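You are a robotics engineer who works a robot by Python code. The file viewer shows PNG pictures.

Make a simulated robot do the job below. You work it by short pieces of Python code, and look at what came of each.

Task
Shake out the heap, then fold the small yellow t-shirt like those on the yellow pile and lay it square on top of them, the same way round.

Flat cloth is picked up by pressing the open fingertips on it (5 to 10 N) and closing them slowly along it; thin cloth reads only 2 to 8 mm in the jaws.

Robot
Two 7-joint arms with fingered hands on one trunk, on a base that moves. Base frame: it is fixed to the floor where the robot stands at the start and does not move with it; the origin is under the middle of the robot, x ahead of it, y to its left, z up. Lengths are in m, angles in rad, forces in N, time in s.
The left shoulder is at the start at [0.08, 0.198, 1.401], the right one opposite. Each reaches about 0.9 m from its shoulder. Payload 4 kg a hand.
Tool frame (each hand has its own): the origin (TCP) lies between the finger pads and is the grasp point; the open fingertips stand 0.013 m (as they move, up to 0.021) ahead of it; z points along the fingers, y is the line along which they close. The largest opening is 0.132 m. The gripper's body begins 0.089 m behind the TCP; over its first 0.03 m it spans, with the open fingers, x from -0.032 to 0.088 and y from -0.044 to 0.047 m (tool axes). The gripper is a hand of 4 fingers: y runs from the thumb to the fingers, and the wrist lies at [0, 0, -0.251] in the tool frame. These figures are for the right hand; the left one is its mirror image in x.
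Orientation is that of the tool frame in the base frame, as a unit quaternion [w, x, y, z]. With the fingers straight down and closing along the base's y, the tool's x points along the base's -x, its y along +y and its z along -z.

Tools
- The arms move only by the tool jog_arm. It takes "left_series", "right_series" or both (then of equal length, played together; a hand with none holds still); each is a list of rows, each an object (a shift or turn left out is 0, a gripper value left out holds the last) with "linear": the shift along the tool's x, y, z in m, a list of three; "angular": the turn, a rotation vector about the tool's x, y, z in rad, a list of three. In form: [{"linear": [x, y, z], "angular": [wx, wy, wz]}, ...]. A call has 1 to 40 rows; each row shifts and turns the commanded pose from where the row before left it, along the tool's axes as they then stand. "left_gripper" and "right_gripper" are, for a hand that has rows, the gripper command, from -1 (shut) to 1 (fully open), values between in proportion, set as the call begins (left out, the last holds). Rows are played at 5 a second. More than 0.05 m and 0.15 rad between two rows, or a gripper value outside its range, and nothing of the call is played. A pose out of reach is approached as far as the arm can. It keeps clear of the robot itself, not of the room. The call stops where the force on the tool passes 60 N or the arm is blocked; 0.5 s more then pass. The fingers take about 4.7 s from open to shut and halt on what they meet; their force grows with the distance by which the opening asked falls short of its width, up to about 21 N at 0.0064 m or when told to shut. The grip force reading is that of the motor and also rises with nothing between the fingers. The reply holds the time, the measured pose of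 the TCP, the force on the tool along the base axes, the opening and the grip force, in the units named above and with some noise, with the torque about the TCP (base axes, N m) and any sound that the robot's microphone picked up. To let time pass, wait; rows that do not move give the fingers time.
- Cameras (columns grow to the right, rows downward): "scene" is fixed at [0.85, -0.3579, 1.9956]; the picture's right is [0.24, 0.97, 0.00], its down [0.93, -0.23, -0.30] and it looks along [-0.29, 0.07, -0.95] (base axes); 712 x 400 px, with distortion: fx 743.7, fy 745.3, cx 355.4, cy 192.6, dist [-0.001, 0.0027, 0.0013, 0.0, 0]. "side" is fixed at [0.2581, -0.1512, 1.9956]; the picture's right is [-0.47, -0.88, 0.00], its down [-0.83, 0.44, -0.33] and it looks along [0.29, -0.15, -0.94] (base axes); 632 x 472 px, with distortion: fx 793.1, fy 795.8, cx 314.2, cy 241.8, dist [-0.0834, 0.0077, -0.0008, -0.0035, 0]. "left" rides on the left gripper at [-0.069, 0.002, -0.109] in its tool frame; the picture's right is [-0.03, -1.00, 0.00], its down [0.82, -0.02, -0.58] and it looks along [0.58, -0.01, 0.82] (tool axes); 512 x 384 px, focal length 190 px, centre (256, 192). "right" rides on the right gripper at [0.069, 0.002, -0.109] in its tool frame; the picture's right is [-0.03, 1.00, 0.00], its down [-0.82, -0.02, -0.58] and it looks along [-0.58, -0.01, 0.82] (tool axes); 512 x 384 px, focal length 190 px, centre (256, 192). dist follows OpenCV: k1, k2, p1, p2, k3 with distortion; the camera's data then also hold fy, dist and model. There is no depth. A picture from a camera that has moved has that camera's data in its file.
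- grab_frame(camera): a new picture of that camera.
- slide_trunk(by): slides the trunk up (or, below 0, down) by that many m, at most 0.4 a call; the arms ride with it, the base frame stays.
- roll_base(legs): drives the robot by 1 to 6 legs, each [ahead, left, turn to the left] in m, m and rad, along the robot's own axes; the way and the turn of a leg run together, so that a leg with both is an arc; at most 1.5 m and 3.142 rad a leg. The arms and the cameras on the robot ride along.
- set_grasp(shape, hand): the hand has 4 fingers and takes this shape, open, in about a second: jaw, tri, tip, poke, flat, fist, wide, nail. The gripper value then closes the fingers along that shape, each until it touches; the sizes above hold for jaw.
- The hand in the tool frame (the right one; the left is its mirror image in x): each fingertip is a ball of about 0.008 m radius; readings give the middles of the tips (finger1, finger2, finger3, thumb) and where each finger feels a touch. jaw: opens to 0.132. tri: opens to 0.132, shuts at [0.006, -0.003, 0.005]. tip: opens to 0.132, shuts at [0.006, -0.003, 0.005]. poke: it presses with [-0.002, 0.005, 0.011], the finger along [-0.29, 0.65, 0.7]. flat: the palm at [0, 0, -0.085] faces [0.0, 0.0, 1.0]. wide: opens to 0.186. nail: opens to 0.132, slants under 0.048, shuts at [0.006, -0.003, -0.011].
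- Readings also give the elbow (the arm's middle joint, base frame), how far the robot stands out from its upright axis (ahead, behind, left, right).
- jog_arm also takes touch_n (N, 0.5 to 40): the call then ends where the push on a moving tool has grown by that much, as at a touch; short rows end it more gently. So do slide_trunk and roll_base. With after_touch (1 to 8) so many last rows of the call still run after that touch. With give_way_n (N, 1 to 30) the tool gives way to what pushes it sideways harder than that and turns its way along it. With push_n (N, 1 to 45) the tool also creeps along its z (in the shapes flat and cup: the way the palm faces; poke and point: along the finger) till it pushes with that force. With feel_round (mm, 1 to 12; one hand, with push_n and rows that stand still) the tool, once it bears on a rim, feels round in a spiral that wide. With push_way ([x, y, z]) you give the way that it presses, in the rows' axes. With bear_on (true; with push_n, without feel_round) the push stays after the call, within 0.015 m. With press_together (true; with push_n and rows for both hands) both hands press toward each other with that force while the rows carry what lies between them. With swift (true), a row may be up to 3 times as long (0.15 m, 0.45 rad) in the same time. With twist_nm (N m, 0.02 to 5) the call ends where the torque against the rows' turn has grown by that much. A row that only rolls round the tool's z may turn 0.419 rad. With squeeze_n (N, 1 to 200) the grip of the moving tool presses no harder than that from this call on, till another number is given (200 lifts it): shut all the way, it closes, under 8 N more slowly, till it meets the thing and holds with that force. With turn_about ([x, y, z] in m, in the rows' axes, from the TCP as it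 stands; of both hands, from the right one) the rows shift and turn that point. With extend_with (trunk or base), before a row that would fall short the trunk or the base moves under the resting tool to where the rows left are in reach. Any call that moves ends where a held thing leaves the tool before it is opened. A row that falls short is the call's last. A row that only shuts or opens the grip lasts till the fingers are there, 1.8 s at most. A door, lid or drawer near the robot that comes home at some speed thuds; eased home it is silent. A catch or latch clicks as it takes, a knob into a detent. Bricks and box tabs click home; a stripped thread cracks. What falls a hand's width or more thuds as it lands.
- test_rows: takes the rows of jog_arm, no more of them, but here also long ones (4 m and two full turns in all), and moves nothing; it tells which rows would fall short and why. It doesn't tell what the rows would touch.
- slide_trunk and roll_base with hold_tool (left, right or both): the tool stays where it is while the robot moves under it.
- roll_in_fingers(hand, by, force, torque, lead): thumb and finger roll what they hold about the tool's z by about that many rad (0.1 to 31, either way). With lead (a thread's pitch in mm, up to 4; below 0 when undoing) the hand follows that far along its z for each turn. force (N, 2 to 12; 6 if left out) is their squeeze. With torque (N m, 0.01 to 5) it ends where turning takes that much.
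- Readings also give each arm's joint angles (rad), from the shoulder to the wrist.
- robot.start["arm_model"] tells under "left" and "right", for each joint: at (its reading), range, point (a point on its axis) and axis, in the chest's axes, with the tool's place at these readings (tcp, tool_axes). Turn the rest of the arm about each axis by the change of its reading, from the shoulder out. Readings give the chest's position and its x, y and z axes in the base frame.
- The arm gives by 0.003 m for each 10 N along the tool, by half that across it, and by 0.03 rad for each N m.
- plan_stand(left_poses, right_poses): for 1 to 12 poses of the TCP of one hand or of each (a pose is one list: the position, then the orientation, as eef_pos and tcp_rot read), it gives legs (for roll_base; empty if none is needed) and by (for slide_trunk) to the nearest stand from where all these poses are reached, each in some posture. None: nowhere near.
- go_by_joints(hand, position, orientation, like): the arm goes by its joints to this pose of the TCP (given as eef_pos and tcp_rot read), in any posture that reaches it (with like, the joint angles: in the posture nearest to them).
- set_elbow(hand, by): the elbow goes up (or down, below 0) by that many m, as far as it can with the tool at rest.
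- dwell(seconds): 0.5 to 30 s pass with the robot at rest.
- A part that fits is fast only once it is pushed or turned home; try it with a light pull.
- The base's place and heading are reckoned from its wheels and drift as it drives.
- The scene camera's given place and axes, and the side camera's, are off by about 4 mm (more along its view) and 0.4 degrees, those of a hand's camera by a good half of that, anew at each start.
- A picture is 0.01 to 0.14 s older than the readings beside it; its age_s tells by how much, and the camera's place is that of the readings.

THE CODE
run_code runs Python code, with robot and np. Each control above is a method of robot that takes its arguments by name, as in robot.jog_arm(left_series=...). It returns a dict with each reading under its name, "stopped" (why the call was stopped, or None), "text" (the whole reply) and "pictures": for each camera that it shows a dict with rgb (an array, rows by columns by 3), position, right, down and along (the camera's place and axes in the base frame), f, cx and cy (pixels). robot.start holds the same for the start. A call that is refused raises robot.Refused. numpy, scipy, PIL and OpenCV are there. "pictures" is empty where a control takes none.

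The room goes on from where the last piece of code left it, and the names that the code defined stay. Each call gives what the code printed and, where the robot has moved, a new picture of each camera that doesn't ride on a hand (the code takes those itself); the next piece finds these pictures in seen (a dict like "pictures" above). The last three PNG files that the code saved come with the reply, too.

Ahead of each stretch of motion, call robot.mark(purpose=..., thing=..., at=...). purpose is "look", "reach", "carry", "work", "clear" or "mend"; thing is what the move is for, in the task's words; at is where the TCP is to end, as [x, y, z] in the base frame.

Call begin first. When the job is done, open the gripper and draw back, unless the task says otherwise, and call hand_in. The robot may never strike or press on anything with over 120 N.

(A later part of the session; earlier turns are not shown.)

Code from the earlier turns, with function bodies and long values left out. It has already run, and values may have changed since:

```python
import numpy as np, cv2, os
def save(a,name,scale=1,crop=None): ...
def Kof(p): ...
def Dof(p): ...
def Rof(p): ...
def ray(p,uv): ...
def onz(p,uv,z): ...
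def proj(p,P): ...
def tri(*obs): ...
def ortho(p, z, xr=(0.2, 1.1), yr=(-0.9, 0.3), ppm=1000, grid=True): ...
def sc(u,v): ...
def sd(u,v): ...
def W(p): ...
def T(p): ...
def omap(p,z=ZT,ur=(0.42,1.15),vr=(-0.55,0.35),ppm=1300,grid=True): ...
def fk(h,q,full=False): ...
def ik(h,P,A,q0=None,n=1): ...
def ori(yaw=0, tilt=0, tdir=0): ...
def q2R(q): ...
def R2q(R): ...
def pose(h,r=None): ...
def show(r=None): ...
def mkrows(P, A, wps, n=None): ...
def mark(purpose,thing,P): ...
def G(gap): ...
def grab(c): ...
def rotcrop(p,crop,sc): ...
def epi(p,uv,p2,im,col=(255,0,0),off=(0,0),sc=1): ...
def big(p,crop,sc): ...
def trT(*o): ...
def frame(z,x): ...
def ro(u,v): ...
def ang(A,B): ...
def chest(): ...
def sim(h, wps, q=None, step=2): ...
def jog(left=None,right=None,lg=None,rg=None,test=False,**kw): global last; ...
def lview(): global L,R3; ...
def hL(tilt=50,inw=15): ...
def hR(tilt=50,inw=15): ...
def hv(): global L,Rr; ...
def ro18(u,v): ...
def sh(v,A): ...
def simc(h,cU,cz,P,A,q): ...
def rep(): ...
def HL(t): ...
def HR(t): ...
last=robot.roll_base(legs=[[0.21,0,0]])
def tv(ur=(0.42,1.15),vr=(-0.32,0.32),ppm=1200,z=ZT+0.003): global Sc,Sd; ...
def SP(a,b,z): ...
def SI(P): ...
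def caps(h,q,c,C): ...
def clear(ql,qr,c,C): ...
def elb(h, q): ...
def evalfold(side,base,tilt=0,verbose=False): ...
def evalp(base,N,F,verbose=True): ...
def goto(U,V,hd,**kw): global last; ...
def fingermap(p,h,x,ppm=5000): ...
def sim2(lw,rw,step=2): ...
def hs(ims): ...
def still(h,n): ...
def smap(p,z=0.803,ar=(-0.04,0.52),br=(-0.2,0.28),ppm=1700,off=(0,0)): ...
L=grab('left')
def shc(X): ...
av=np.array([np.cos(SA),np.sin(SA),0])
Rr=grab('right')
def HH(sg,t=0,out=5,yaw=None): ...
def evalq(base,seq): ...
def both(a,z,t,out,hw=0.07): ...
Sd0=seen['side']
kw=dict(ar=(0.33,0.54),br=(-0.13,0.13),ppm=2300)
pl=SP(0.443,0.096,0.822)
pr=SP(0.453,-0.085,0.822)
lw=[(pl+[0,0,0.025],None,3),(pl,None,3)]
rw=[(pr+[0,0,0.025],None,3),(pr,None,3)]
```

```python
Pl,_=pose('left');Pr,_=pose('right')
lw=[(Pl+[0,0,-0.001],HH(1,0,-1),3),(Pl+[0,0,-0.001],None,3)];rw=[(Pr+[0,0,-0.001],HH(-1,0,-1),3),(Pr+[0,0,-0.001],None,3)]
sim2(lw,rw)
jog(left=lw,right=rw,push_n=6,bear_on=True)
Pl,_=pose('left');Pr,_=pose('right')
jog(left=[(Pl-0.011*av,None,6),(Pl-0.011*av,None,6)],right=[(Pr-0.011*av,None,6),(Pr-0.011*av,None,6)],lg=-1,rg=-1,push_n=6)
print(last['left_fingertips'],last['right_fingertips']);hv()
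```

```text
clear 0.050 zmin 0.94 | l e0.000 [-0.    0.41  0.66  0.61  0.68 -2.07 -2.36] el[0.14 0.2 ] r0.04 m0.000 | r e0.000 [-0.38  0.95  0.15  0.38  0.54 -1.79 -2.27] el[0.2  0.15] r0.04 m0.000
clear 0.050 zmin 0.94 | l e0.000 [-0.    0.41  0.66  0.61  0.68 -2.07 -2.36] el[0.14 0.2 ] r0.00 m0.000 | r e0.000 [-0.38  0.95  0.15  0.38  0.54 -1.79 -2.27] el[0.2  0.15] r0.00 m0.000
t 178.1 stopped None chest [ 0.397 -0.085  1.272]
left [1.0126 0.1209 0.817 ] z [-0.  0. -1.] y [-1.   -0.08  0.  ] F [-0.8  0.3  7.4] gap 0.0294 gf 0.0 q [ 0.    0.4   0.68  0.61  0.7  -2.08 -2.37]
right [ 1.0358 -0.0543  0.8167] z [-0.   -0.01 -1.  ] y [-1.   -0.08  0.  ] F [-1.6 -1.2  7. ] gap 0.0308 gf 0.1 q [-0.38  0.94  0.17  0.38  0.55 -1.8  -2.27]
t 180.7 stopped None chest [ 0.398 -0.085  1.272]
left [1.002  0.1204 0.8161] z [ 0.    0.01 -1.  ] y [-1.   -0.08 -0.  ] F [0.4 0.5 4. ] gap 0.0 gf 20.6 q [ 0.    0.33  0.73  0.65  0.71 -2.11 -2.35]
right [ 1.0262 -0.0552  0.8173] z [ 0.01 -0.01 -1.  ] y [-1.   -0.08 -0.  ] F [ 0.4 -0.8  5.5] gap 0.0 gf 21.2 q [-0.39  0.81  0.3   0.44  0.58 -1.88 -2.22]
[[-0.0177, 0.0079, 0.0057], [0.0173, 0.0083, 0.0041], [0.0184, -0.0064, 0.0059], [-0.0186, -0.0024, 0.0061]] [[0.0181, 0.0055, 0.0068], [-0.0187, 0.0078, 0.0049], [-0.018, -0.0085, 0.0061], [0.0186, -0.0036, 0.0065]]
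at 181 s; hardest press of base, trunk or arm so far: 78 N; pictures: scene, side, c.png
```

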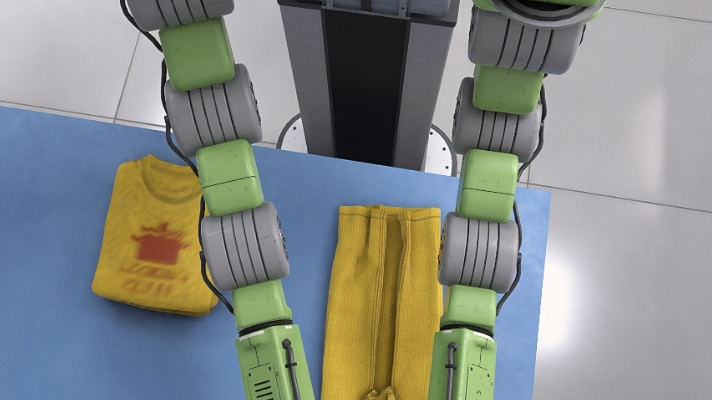

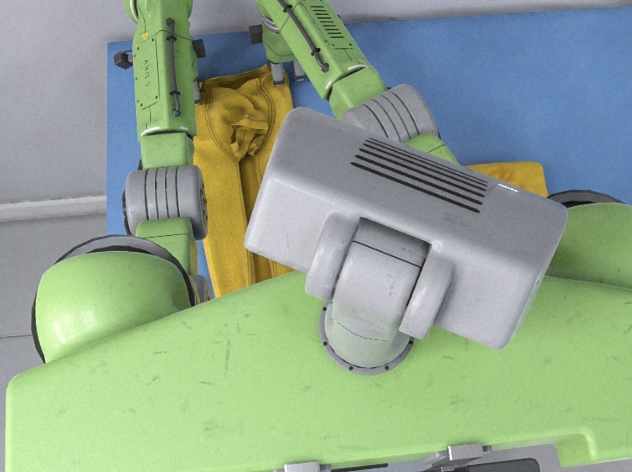

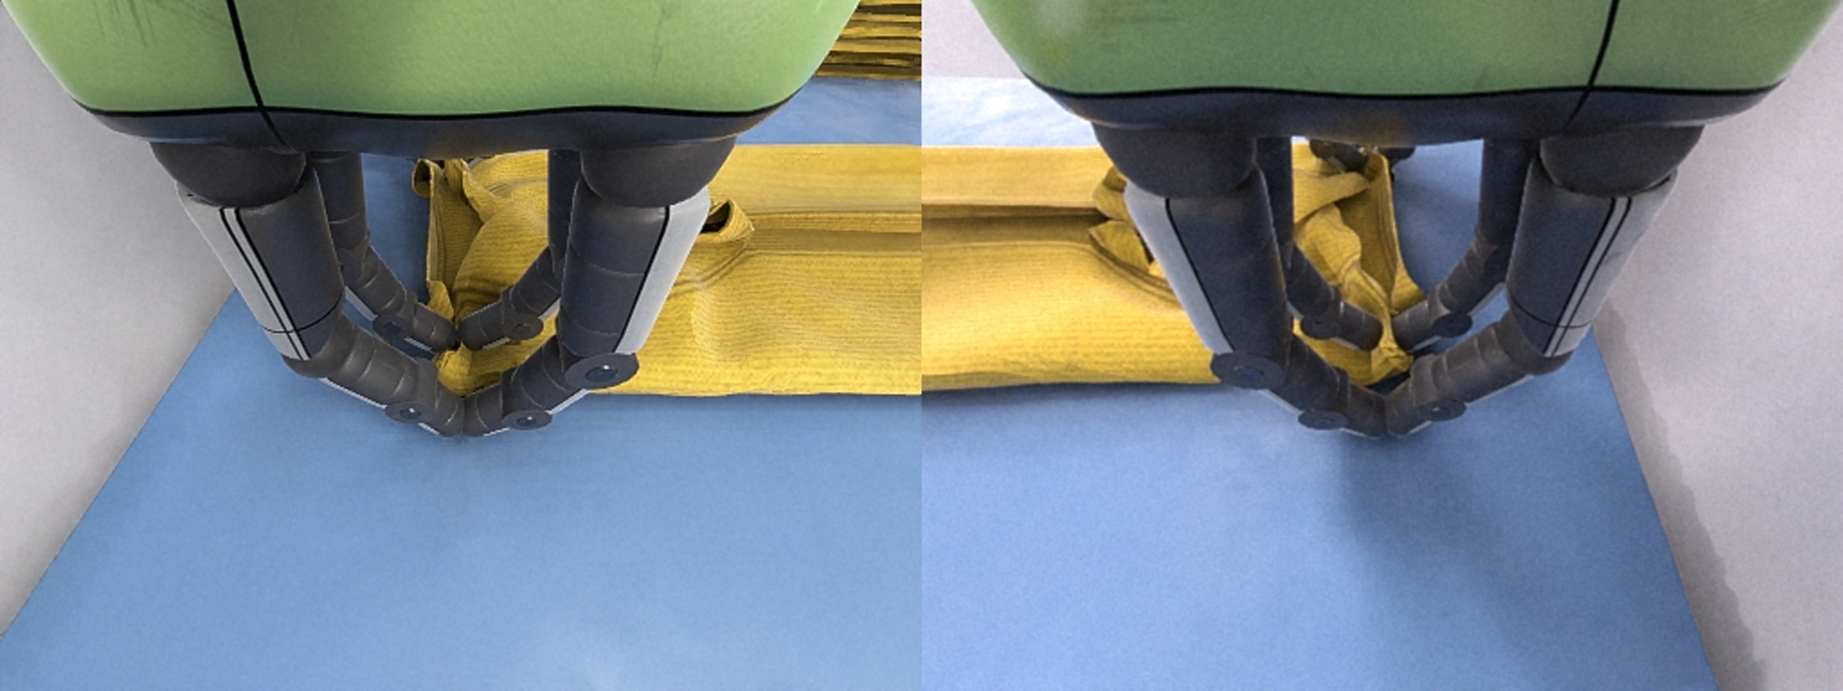

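```python
Pl,_=pose('left');Pr,_=pose('right');sl=SI(Pl);sr=SI(Pr);print(sl,sr)
def pair(da,z,t,out,k): return (SP(sl[0]+da,sl[1],z),HH(1,t,out),k),(SP(sr[0]+da,sr[1],z),HH(-1,t,out),k)
seq=[pair(-0.008,0.86,3,1,3),pair(-0.035,0.925,8,4,3),pair(-0.075,0.968,13,5,3)]
lw=[p[0] for p in seq];rw=[p[1] for p in seq]
sim2(lw,rw)
r=jog(left=lw,right=rw,test=True)
if 'every row is in reach' in r['text']:
    mark('work','small yellow t-shirt',SP(0.022,sl[1],0.835))
    jog(left=lw,right=rw);hv()
```

```text
[0.43238774 0.09359596] [ 0.44171409 -0.08349099]
clear 0.064 zmin 0.98 | l e0.000 [ 0.01  0.22  0.9   0.72  0.81 -2.23 -2.28] el[0.11 0.2 ] r0.02 m0.015 | r e0.000 [-0.38  0.61  0.54  0.57  0.69 -2.06 -2.14] el[0.17 0.16] r0.02 m0.014
clear 0.070 zmin 1.00 | l e0.000 [ 0.03 -0.02  1.2   0.83  0.97 -2.39 -2.17] el[0.08 0.2 ] r0.03 m0.023 | r e0.000 [-0.39  0.33  0.89  0.74  0.85 -2.27 -2.  ] el[0.13 0.18] r0.03 m0.023
clear 0.071 zmin 1.00 | l e0.000 [ 0.03 -0.28  1.43  1.01  1.06 -2.49 -2.1 ] el[0.03 0.2 ] r0.03 m0.020 | r e0.000 [-0.42  0.08  1.15  0.9   0.92 -2.41 -1.89] el[0.09 0.19] r0.03 m0.020
every row is in reach
t 186.3 stopped None chest [ 0.398 -0.085  1.272]
left [0.9262 0.1145 0.9659] z [ 0.23 -0.06 -0.97] y [-0.97 -0.08 -0.22] F [-0.9  0.4 -0.9] gap 0.0 gf 21.1 q [ 0.04 -0.3   1.43  1.02  1.05 -2.49 -2.11]
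right [ 0.9505 -0.062   0.9651] z [ 0.21  0.1  -0.97] y [-0.97 -0.09 -0.22] F [ 0.4 -0.6  0.4] gap 0.0 gf 21.2 q [-0.43  0.07  1.17  0.88  0.91 -2.41 -1.88]
at 187 s; hardest press of base, trunk or arm so far: 78 N; pictures: scene, side, c.png
```

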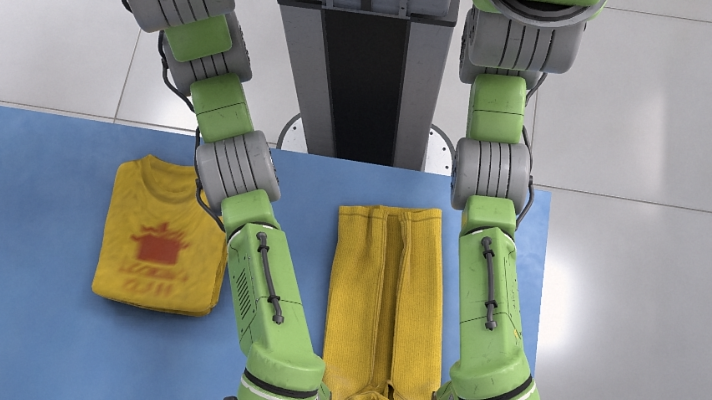

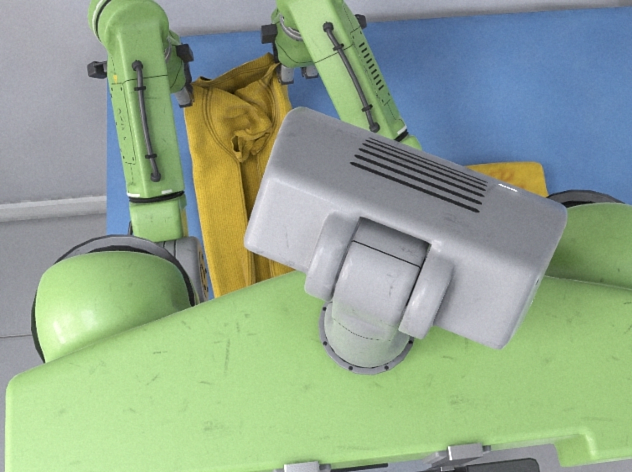

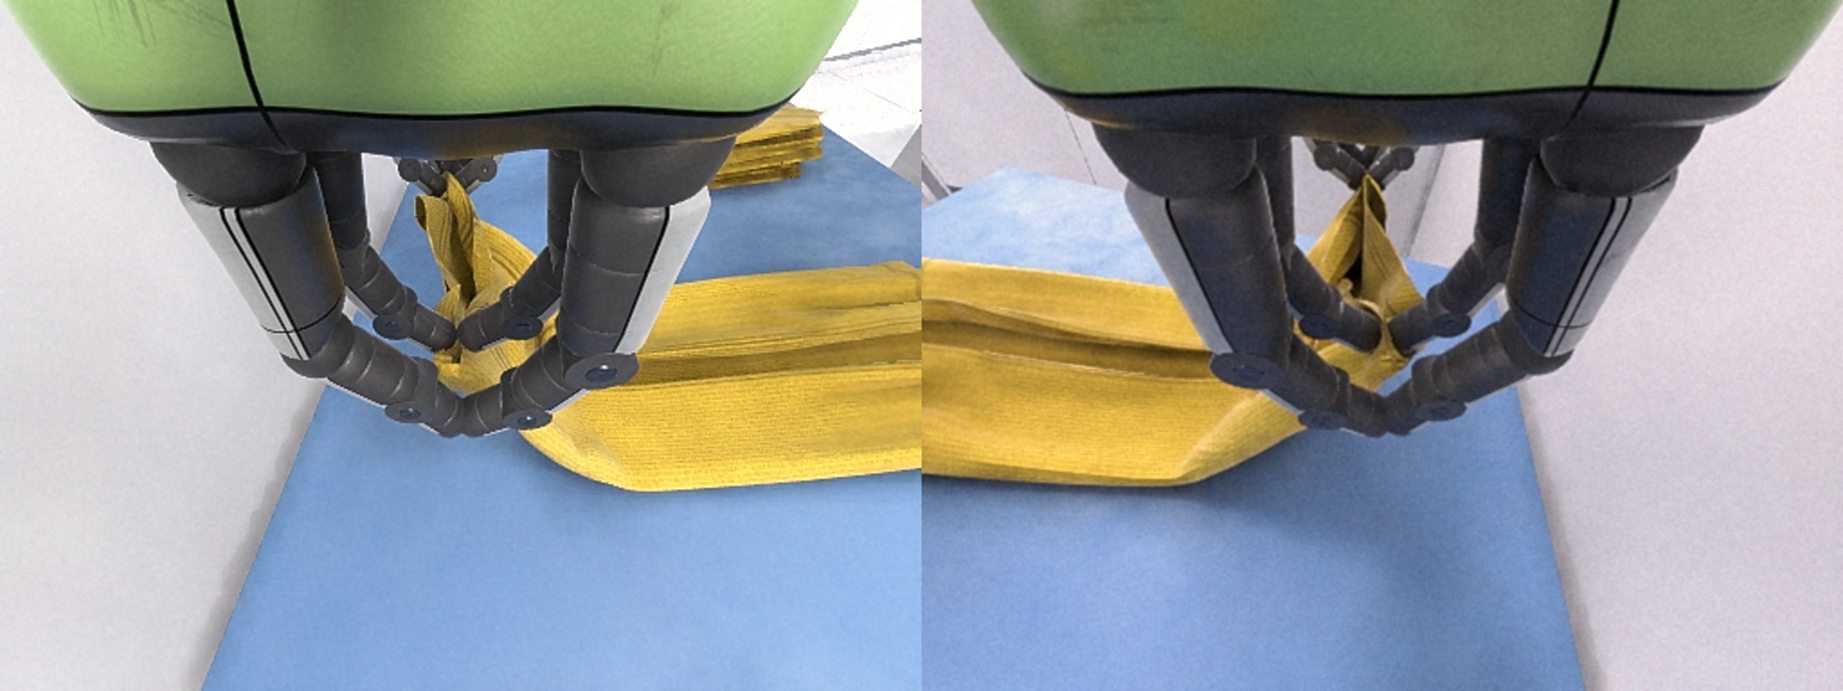

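```python
show()
p1=grab('scene'); p2=grab('side')
from PIL import Image
Image.fromarray(p1['rgb']).resize((1424,800)).save('s1.png')
Image.fromarray(p2['rgb']).resize((1264,944)).save('s2.png')
```

```text
t 186.3 stopped None chest [ 0.398 -0.085  1.272]
left [0.9262 0.1145 0.9659] z [ 0.23 -0.06 -0.97] y [-0.97 -0.08 -0.22] F [-0.9  0.4 -0.9] gap 0.0 gf 21.1 q [ 0.04 -0.3   1.43  1.02  1.05 -2.49 -2.11]
right [ 0.9505 -0.062   0.9651] z [ 0.21  0.1  -0.97] y [-0.97 -0.09 -0.22] F [ 0.4 -0.6  0.4] gap 0.0 gf 21.2 q [-0.43  0.07  1.17  0.88  0.91 -2.41 -1.88]
at 189 s; hardest press of base, trunk or arm so far: 78 N; pictures: s1.png, s2.png
```

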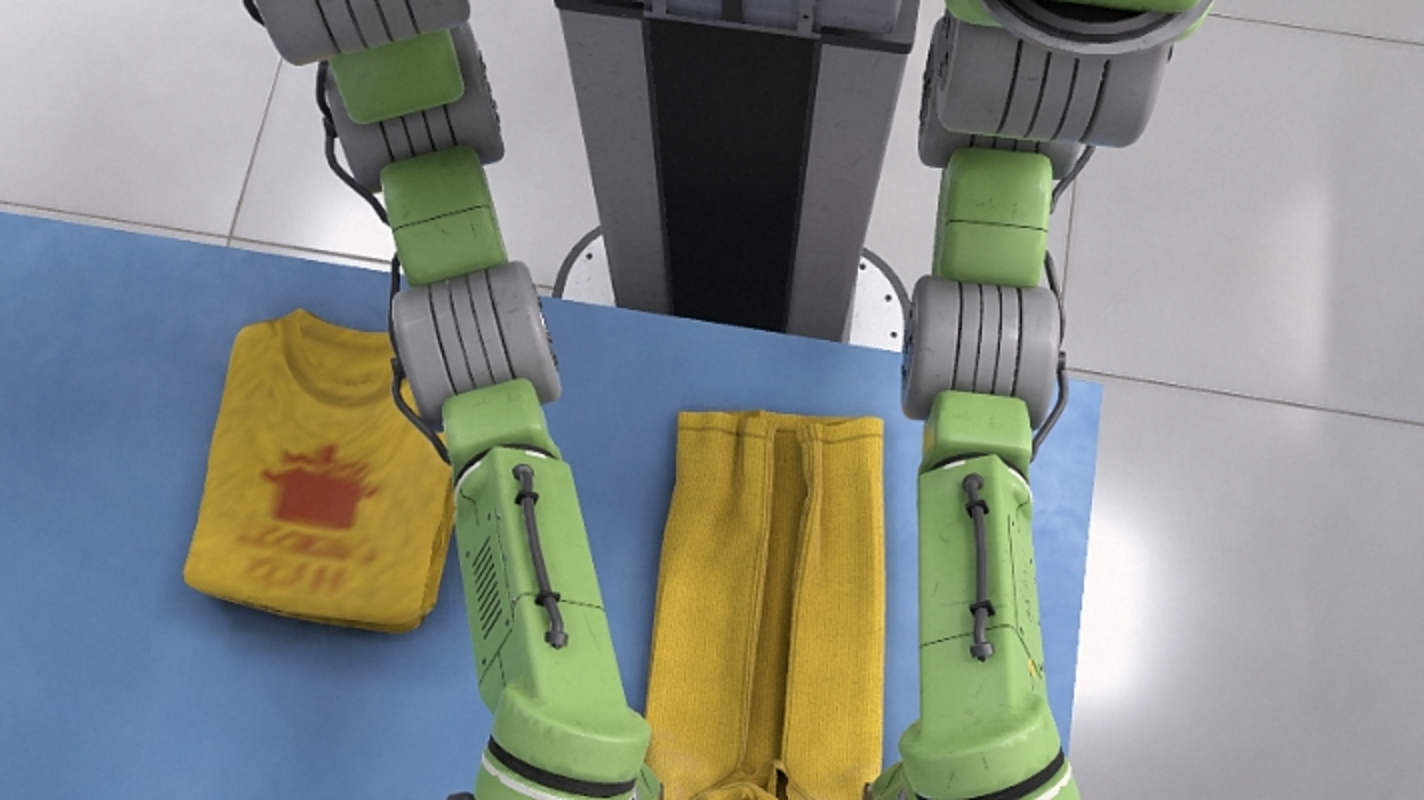

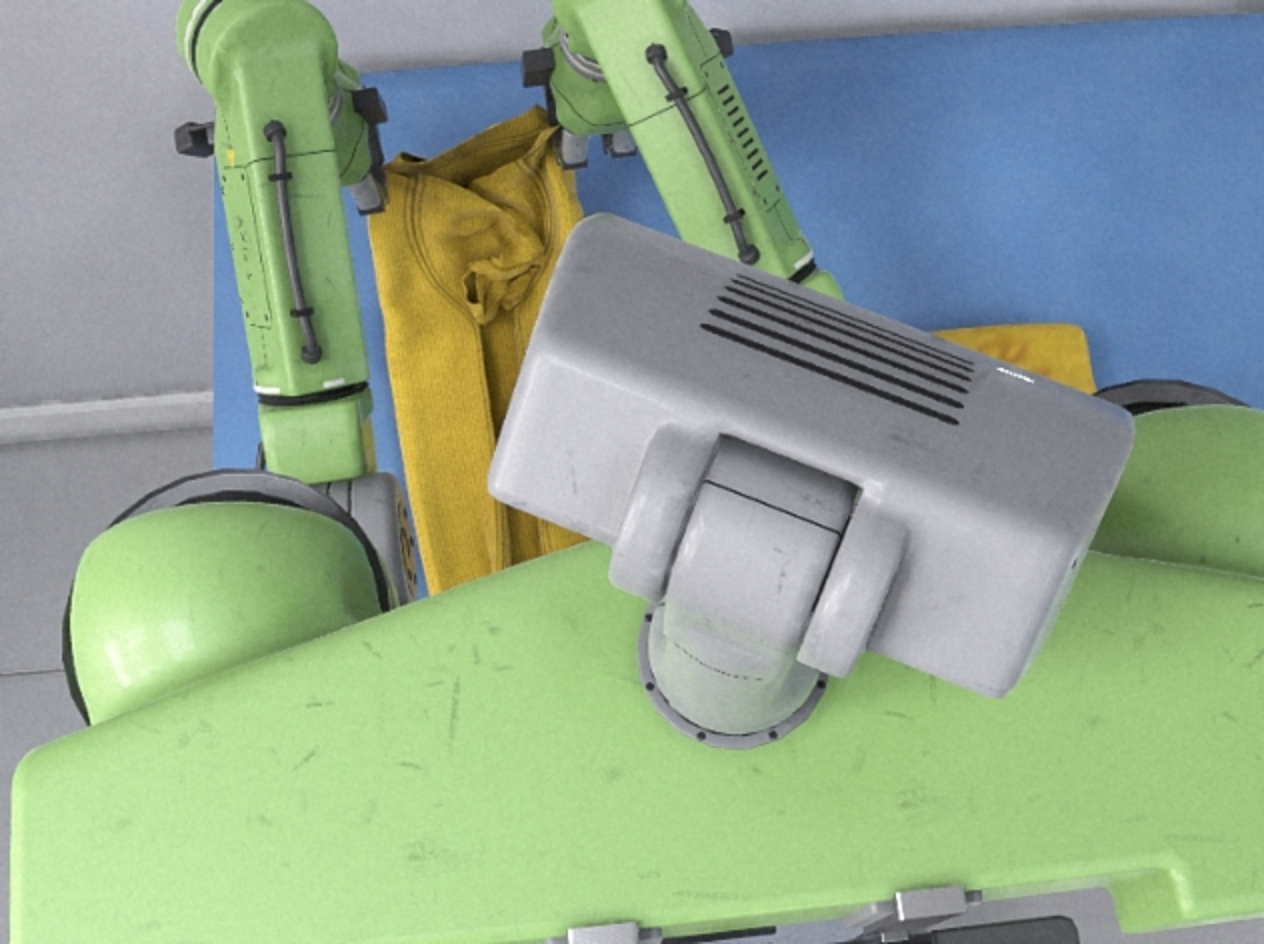

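```python
print(SI(pose('left')[0]),SI(pose('right')[0]))
mark('work','small yellow t-shirt',SP(0.017,0.005,0.835))
last=robot.roll_base(legs=[[-0.275,-0.022,0]]);rep()
print(SI(pose('left')[0]),SI(pose('right')[0]))
Sc=grab('scene');Sd=grab('side')
save(np.hstack([smap(Sc,0.803,(-0.08,0.36),(-0.2,0.2),1700,(0,-0.005)),smap(Sd,0.803,(-0.08,0.36),(-0.2,0.2),1700,(0,0.005))]),'a.png')
hv()
```

```text
[0.35633587 0.09399957] [ 0.36572281 -0.08390977]
t 192.1 stopped None chest [ 0.119 -0.11   1.272]
left [0.6479 0.0888 0.9659] z [ 0.23 -0.06 -0.97] y [-0.97 -0.07 -0.22] F [-0.4  0.  -1.3] gap 0.0 gf 20.6 q [ 0.04 -0.3   1.43  1.02  1.05 -2.49 -2.11]
right [ 0.6717 -0.0879  0.9655] z [ 0.21  0.1  -0.97] y [-0.97 -0.08 -0.22] F [-0.1 -2.6  0. ] gap 0.0 gf 20.8 q [-0.43  0.07  1.17  0.88  0.91 -2.4  -1.89]
[0.07681309 0.0916447 ] [ 0.08582015 -0.08638991]
at 194 s; hardest press of base, trunk or arm so far: 78 N; pictures: scene, side, a.png, c.png
```

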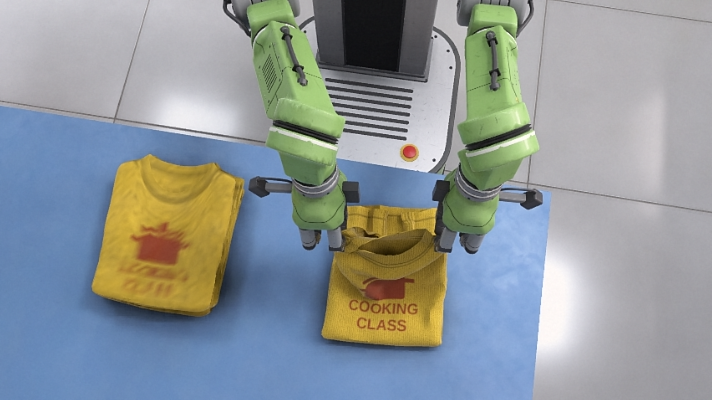

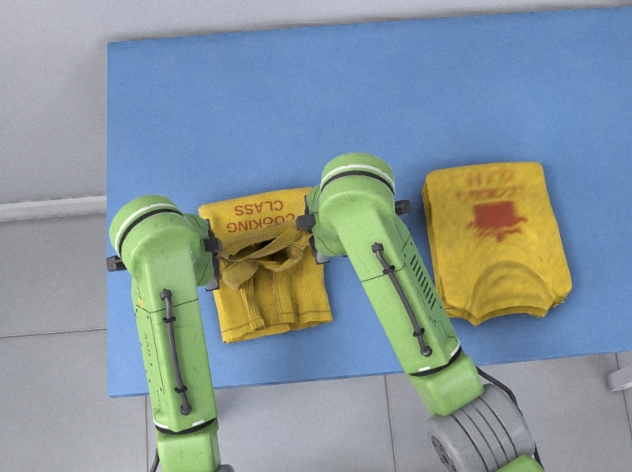

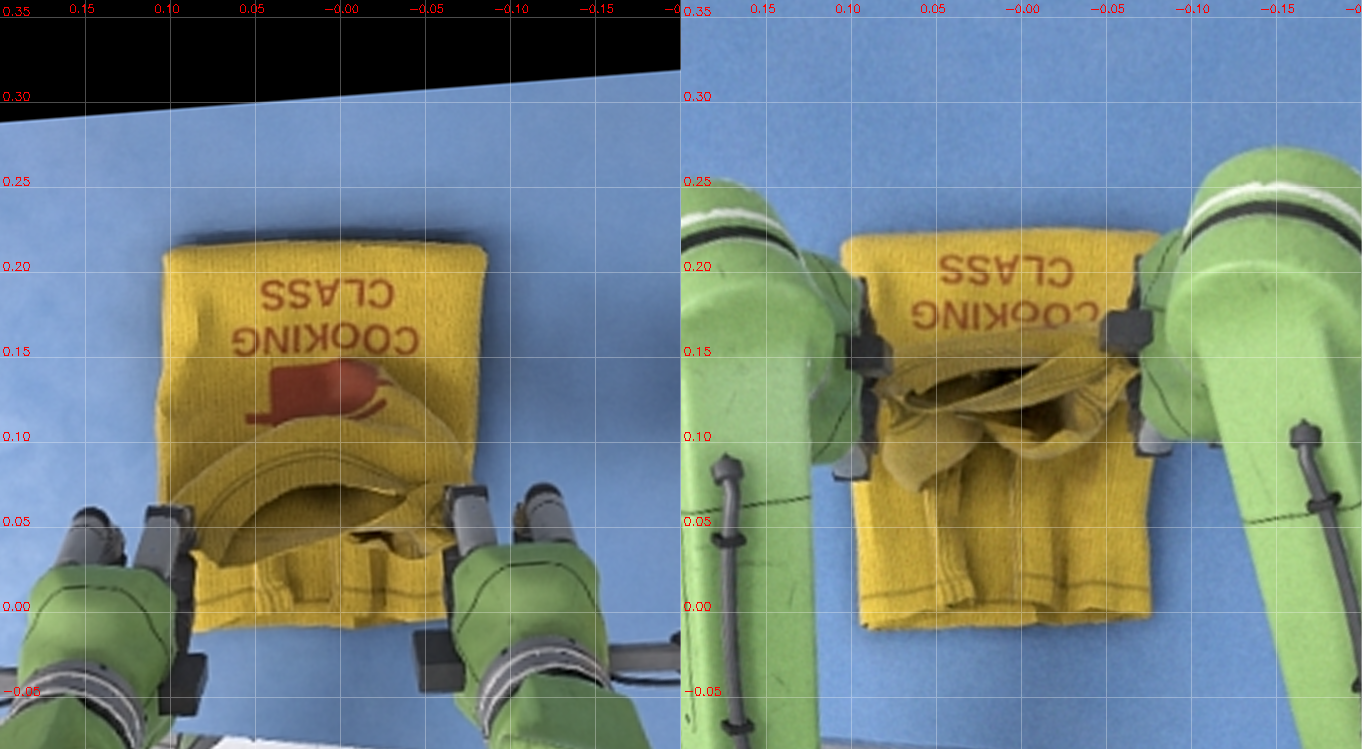

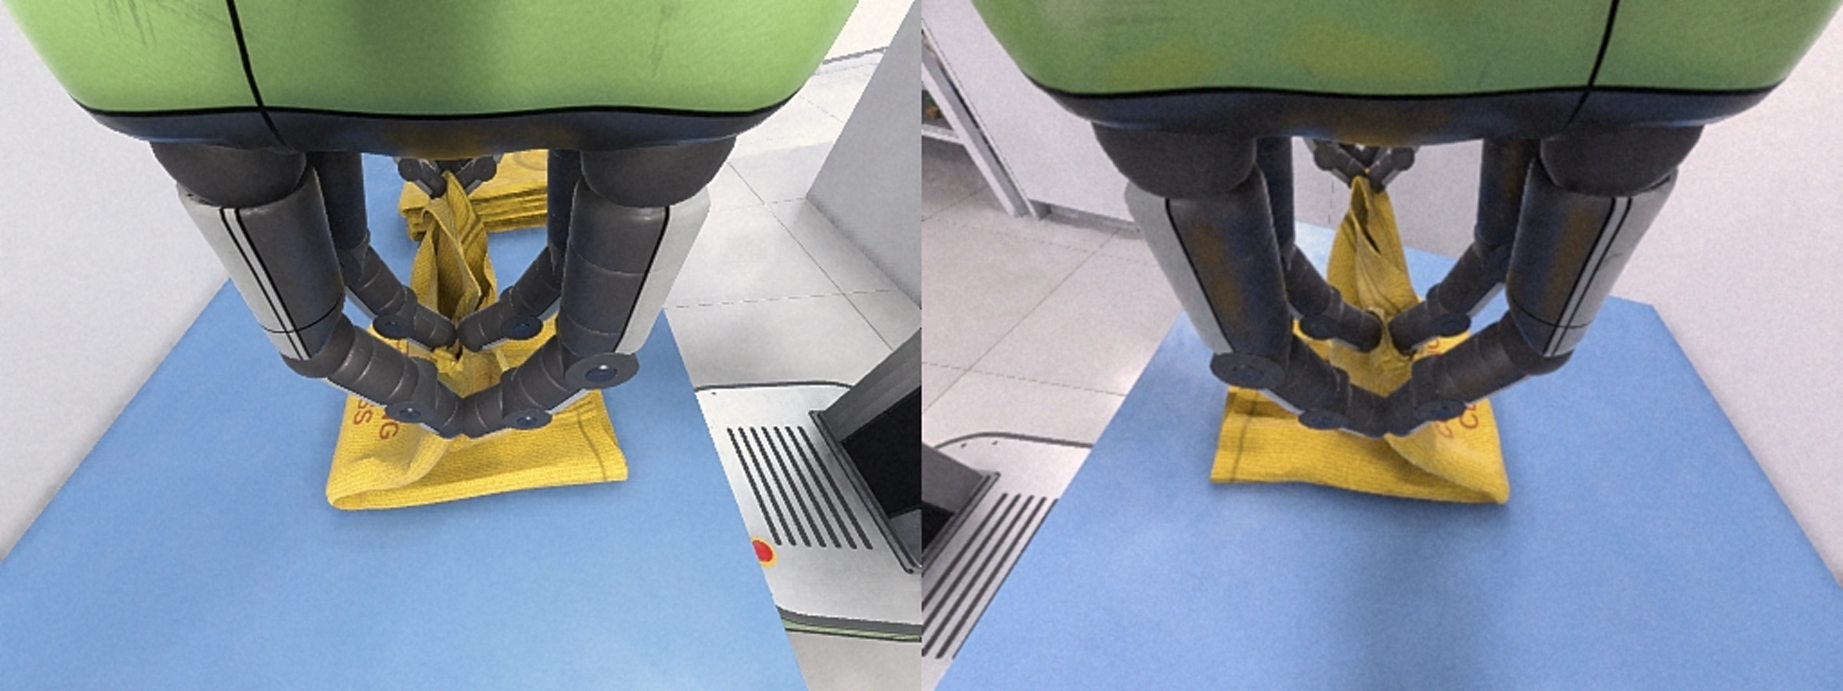

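```python
save(np.hstack([smap(L,0.803,(-0.08,0.36),(-0.2,0.2),1700),smap(Rr,0.803,(-0.08,0.36),(-0.2,0.2),1700)]),'a.png')
save(L['rgb'][::-1,::-1],'b.png',5,(150,70,380,310))
save(Rr['rgb'][::-1,::-1],'c.png',5,(140,70,370,310))
```

```text
at 194 s; hardest press of base, trunk or arm so far: 78 N; pictures: a.png, b.png, c.png
```

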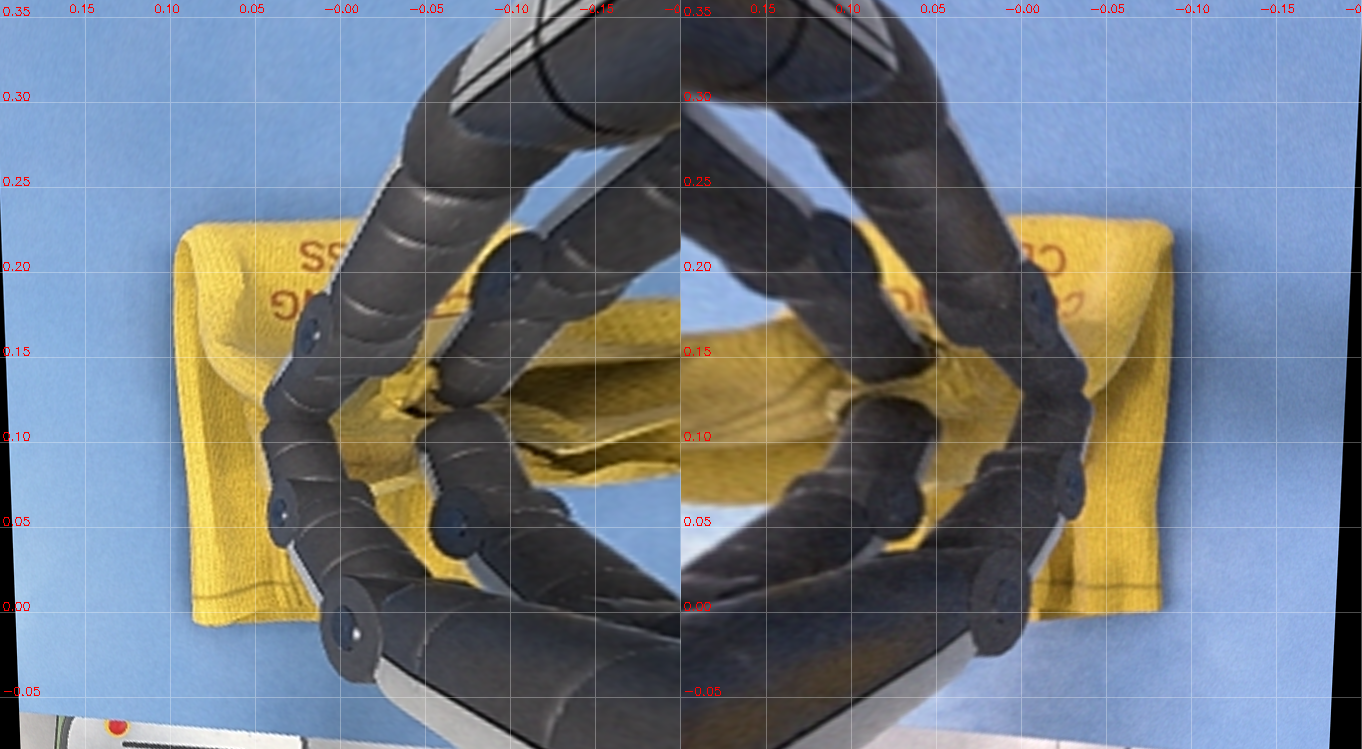

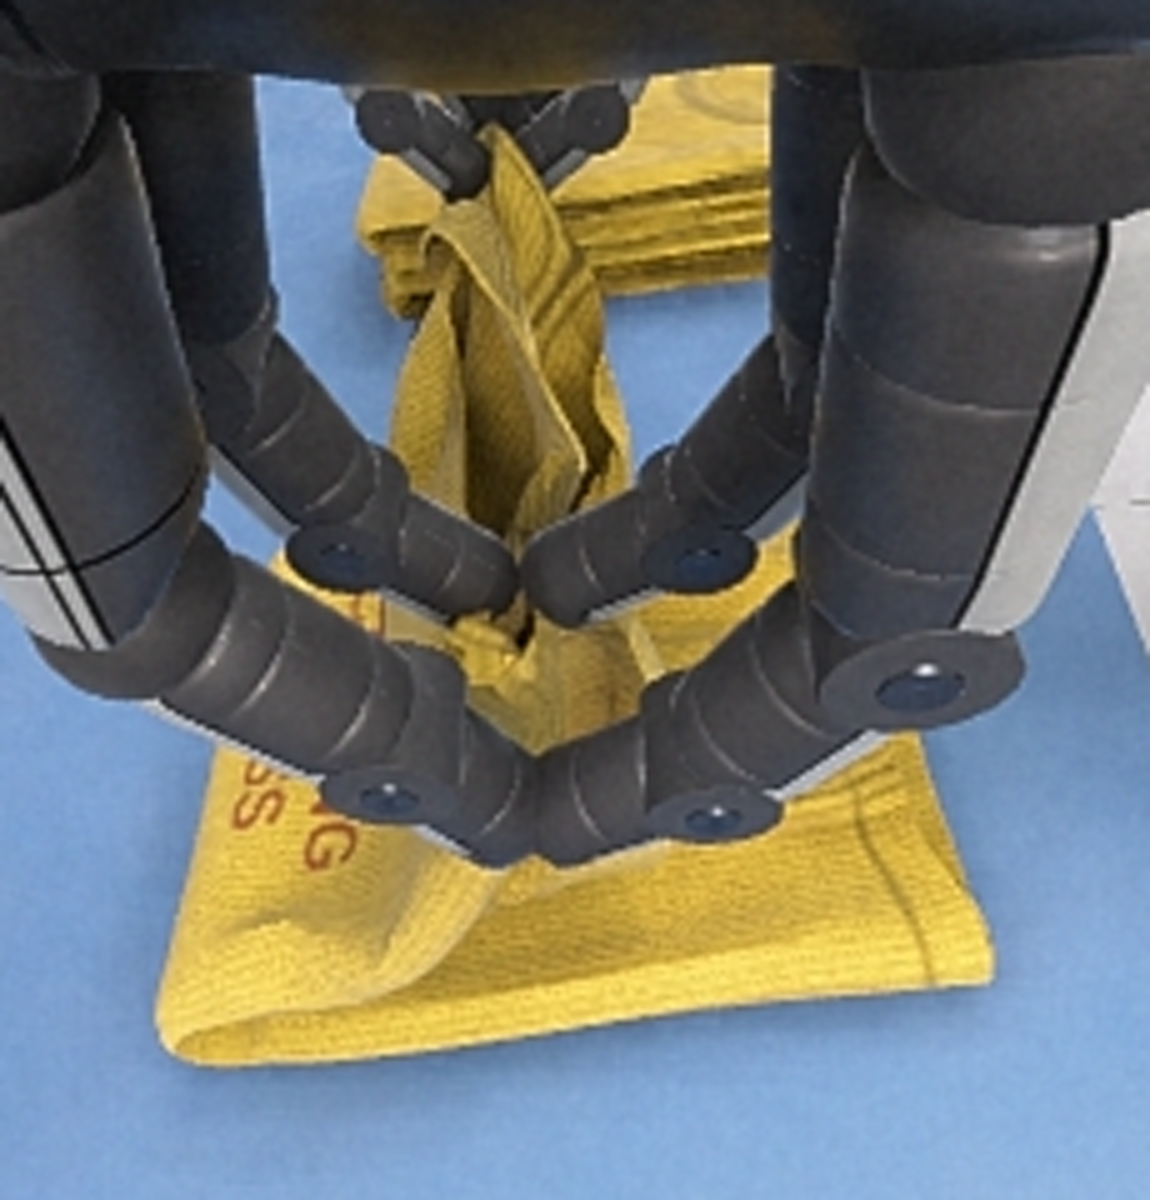

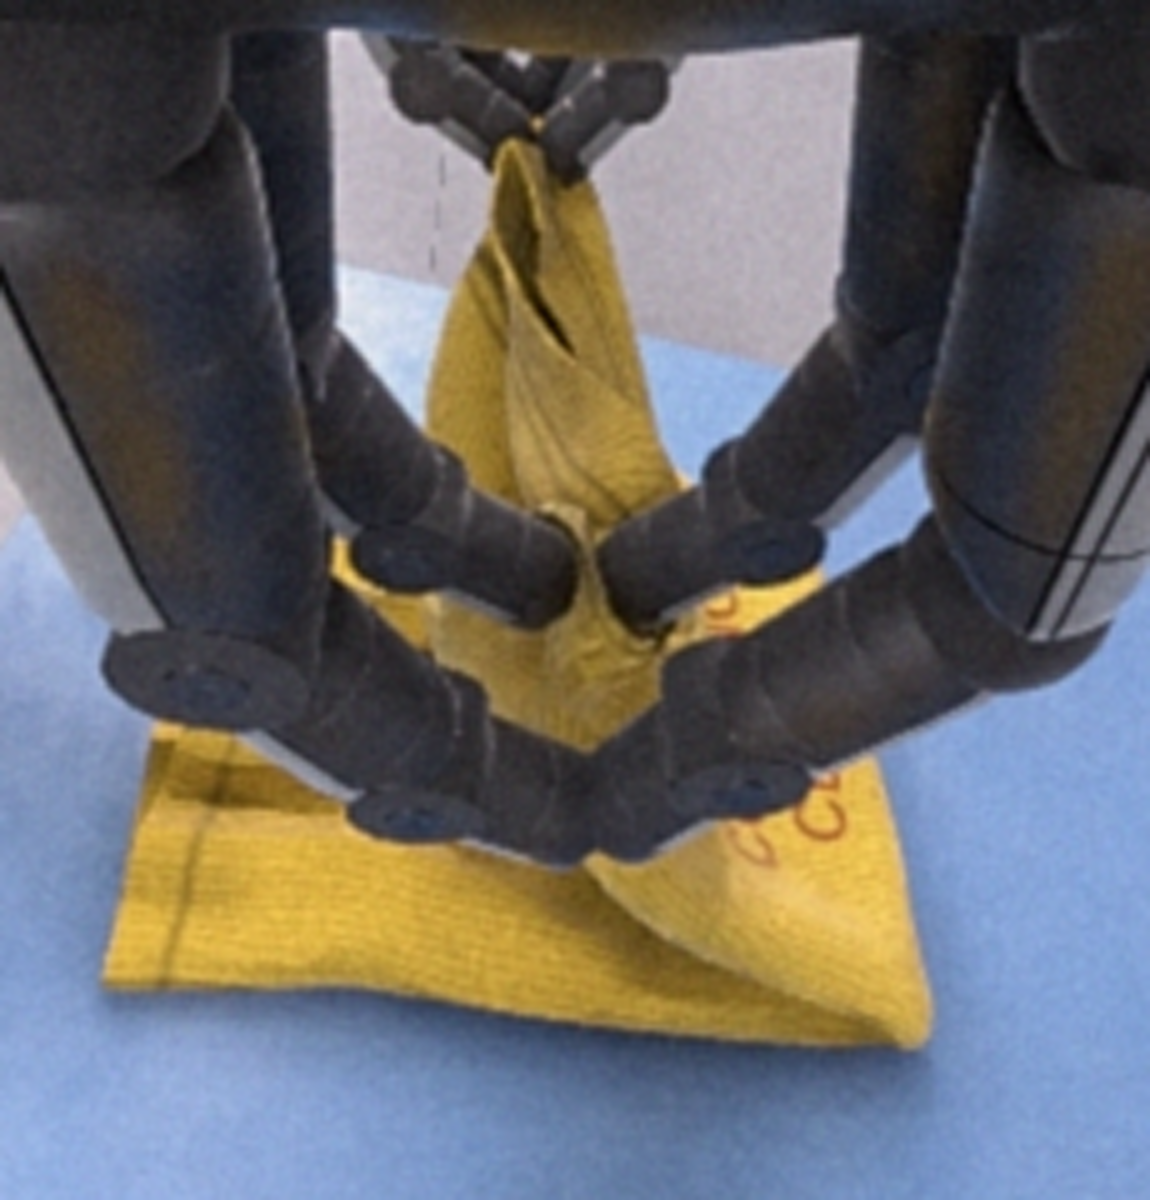

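```python
lw=[(SP(0.045,0.093,0.915),HH(1,16,5),4),(SP(0.018,0.094,0.865),HH(1,20,5),4),(SP(0.009,0.094,0.838),HH(1,20,5),3)]
rw=[(SP(0.048,-0.087,0.915),HH(-1,16,5),4),(SP(0.019,-0.088,0.865),HH(-1,20,5),4),(SP(0.009,-0.088,0.838),HH(-1,20,5),3)]
sim2(lw,rw);r=jog(lw,rw,test=True)
```

```text
clear 0.072 zmin 0.96 | l e0.000 [ 0.03 -0.48  1.29  1.29  0.91 -2.29 -2.25] el[0.  0.2] r0.01 m0.015 | r e0.000 [-0.46 -0.17  1.11  1.14  0.78 -2.25 -1.97] el[0.05 0.21] r0.01 m0.016
clear 0.074 zmin 0.93 | l e0.000 [ 0.03 -0.62  1.11  1.51  0.75 -2.03 -2.41] el[-0.02  0.2 ] r0.02 m0.014 | r e0.000 [-0.5  -0.33  1.01  1.33  0.61 -2.02 -2.07] el[0.03 0.22] r0.02 m0.014
clear 0.075 zmin 0.92 | l e0.000 [ 0.03 -0.64  1.04  1.53  0.7  -1.94 -2.47] el[-0.02  0.2 ] r0.00 m0.009 | r e0.000 [-0.52 -0.36  0.95  1.35  0.56 -1.94 -2.1 ] el[0.03 0.23] r0.00 m0.010
every row is in reach
at 196 s; hardest press of base, trunk or arm so far: 78 N; pictures: scene, side
```

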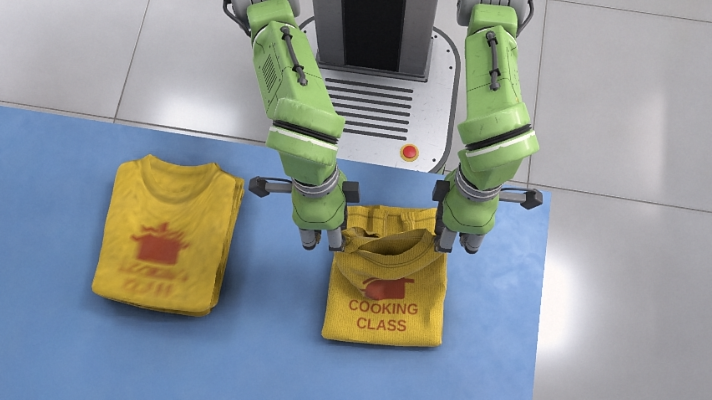

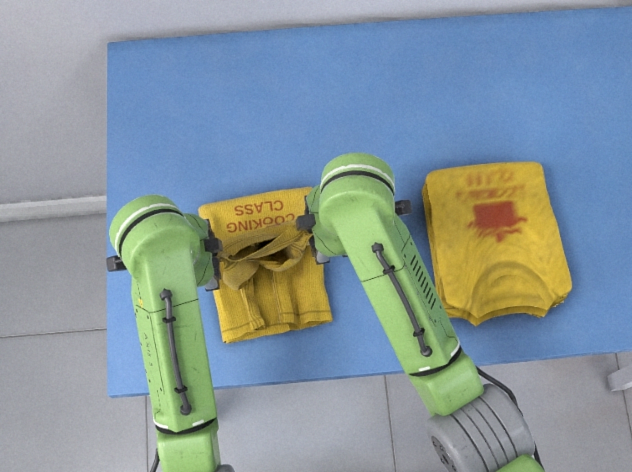

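```python
jog(lw,rw)
Sc=grab('scene');Sd=grab('side')
save(np.hstack([smap(Sc,0.81,(-0.08,0.3),(-0.18,0.18),2000,(0,-0.005)),smap(Sd,0.81,(-0.08,0.3),(-0.18,0.18),2000,(0,0.005))]),'a.png')
hv()
```

```text
t 201.1 stopped None chest [ 0.119 -0.11   1.272]
left [0.5809 0.0852 0.8372] z [ 0.35 -0.06 -0.94] y [-0.94 -0.08 -0.34] F [-0.2 -1.  -0.4] gap 0.0 gf 21.6 q [ 0.03 -0.64  1.03  1.54  0.7  -1.93 -2.47]
right [ 0.5961 -0.095   0.8375] z [ 0.33  0.11 -0.94] y [-0.94 -0.08 -0.34] F [ 0.2 -1.   1.7] gap 0.0 gf 21.1 q [-0.52 -0.36  0.96  1.35  0.56 -1.93 -2.09]
at 203 s; hardest press of base, trunk or arm so far: 78 N; pictures: scene, side, a.png, c.png
```

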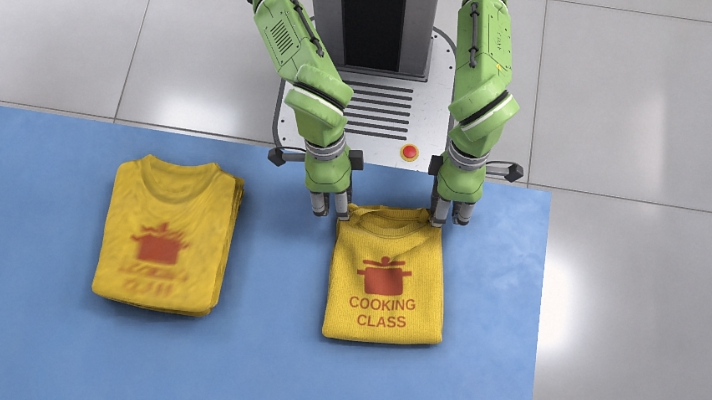

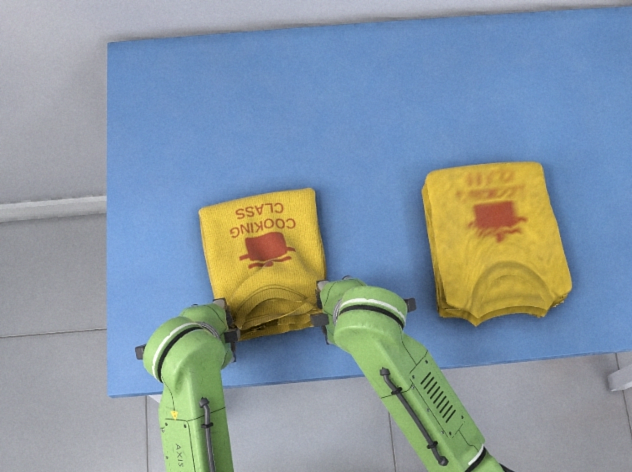

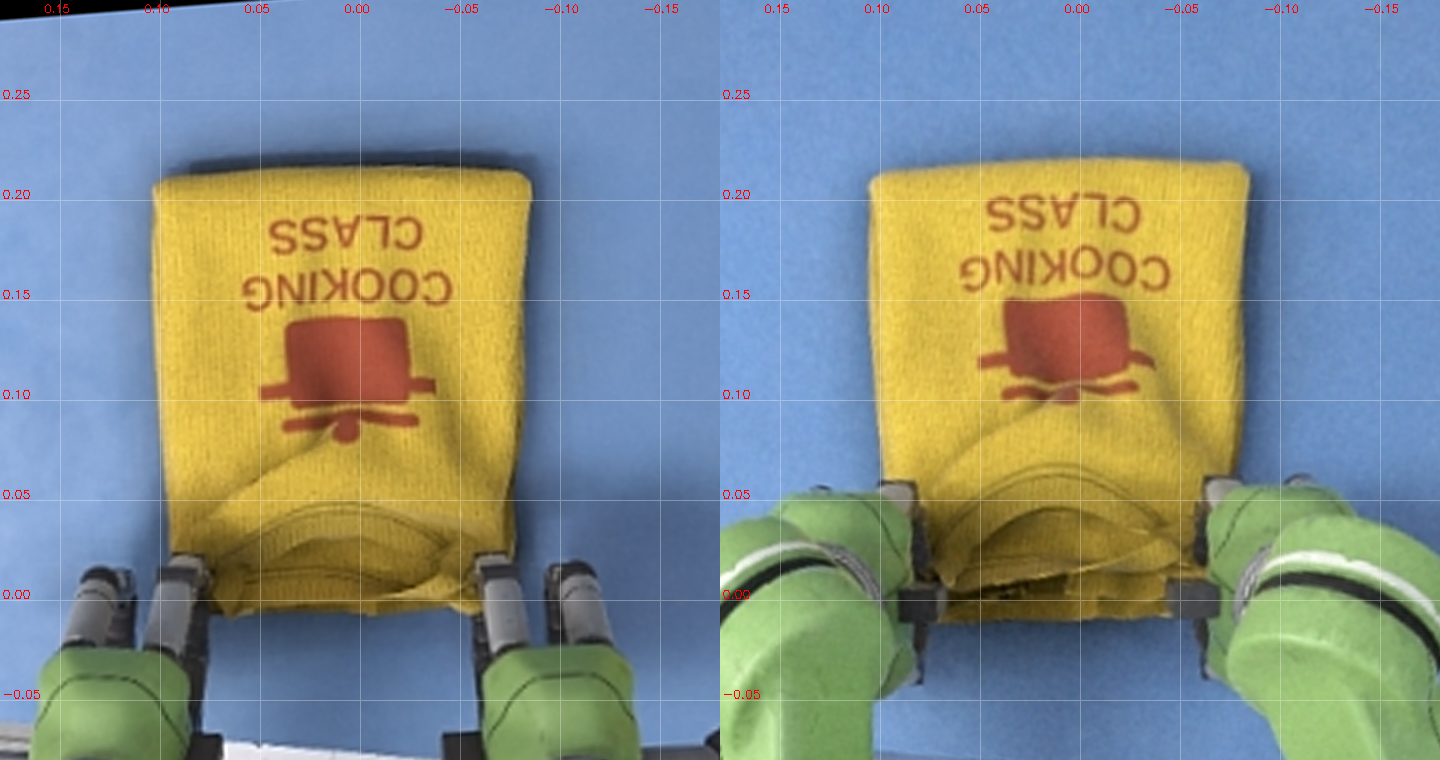

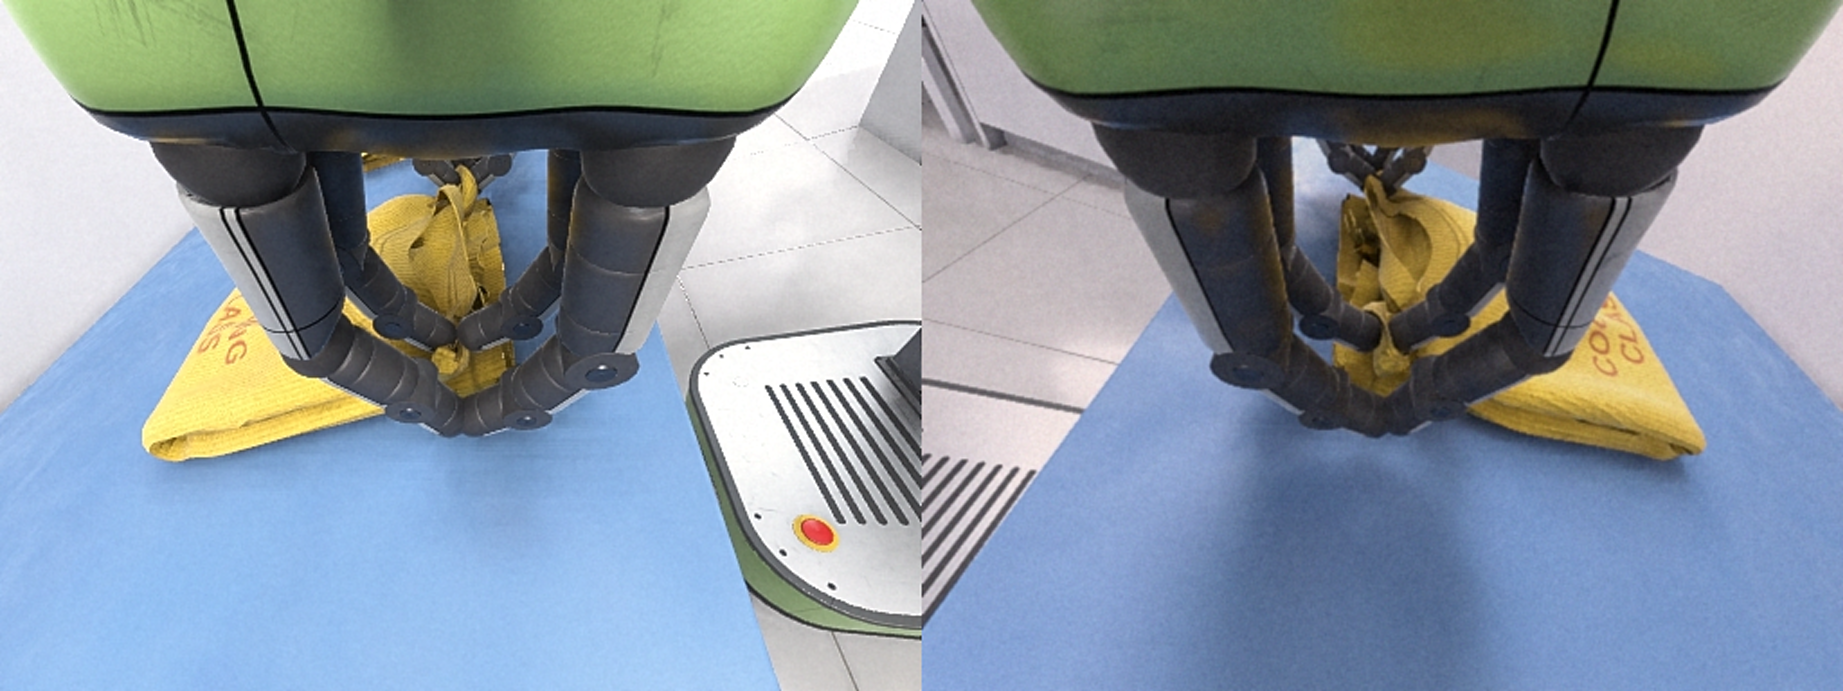

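```python
save(L['rgb'][::-1,::-1],'b.png',7,(180,75,330,250))
save(Rr['rgb'][::-1,::-1],'c.png',7,(190,75,340,250))
save(Sc['rgb'],'a.png',7,(300,170,480,280))
print({k:v for k,v in last.items() if 'tip' in k or 'touch' in k})
```

```text
{'left_fingertips': [[-0.0177, 0.0079, 0.0057], [0.0173, 0.0083, 0.0041], [0.0184, -0.0064, 0.0059], [-0.0186, -0.0024, 0.0061]], 'right_fingertips': [[0.0181, 0.0055, 0.0068], [-0.018, 0.0091, 0.0048], [-0.0176, -0.007, 0.0056], [0.0186, -0.0036, 0.0065]]}
at 203 s; hardest press of base, trunk or arm so far: 78 N; pictures: b.png, c.png, a.png
```

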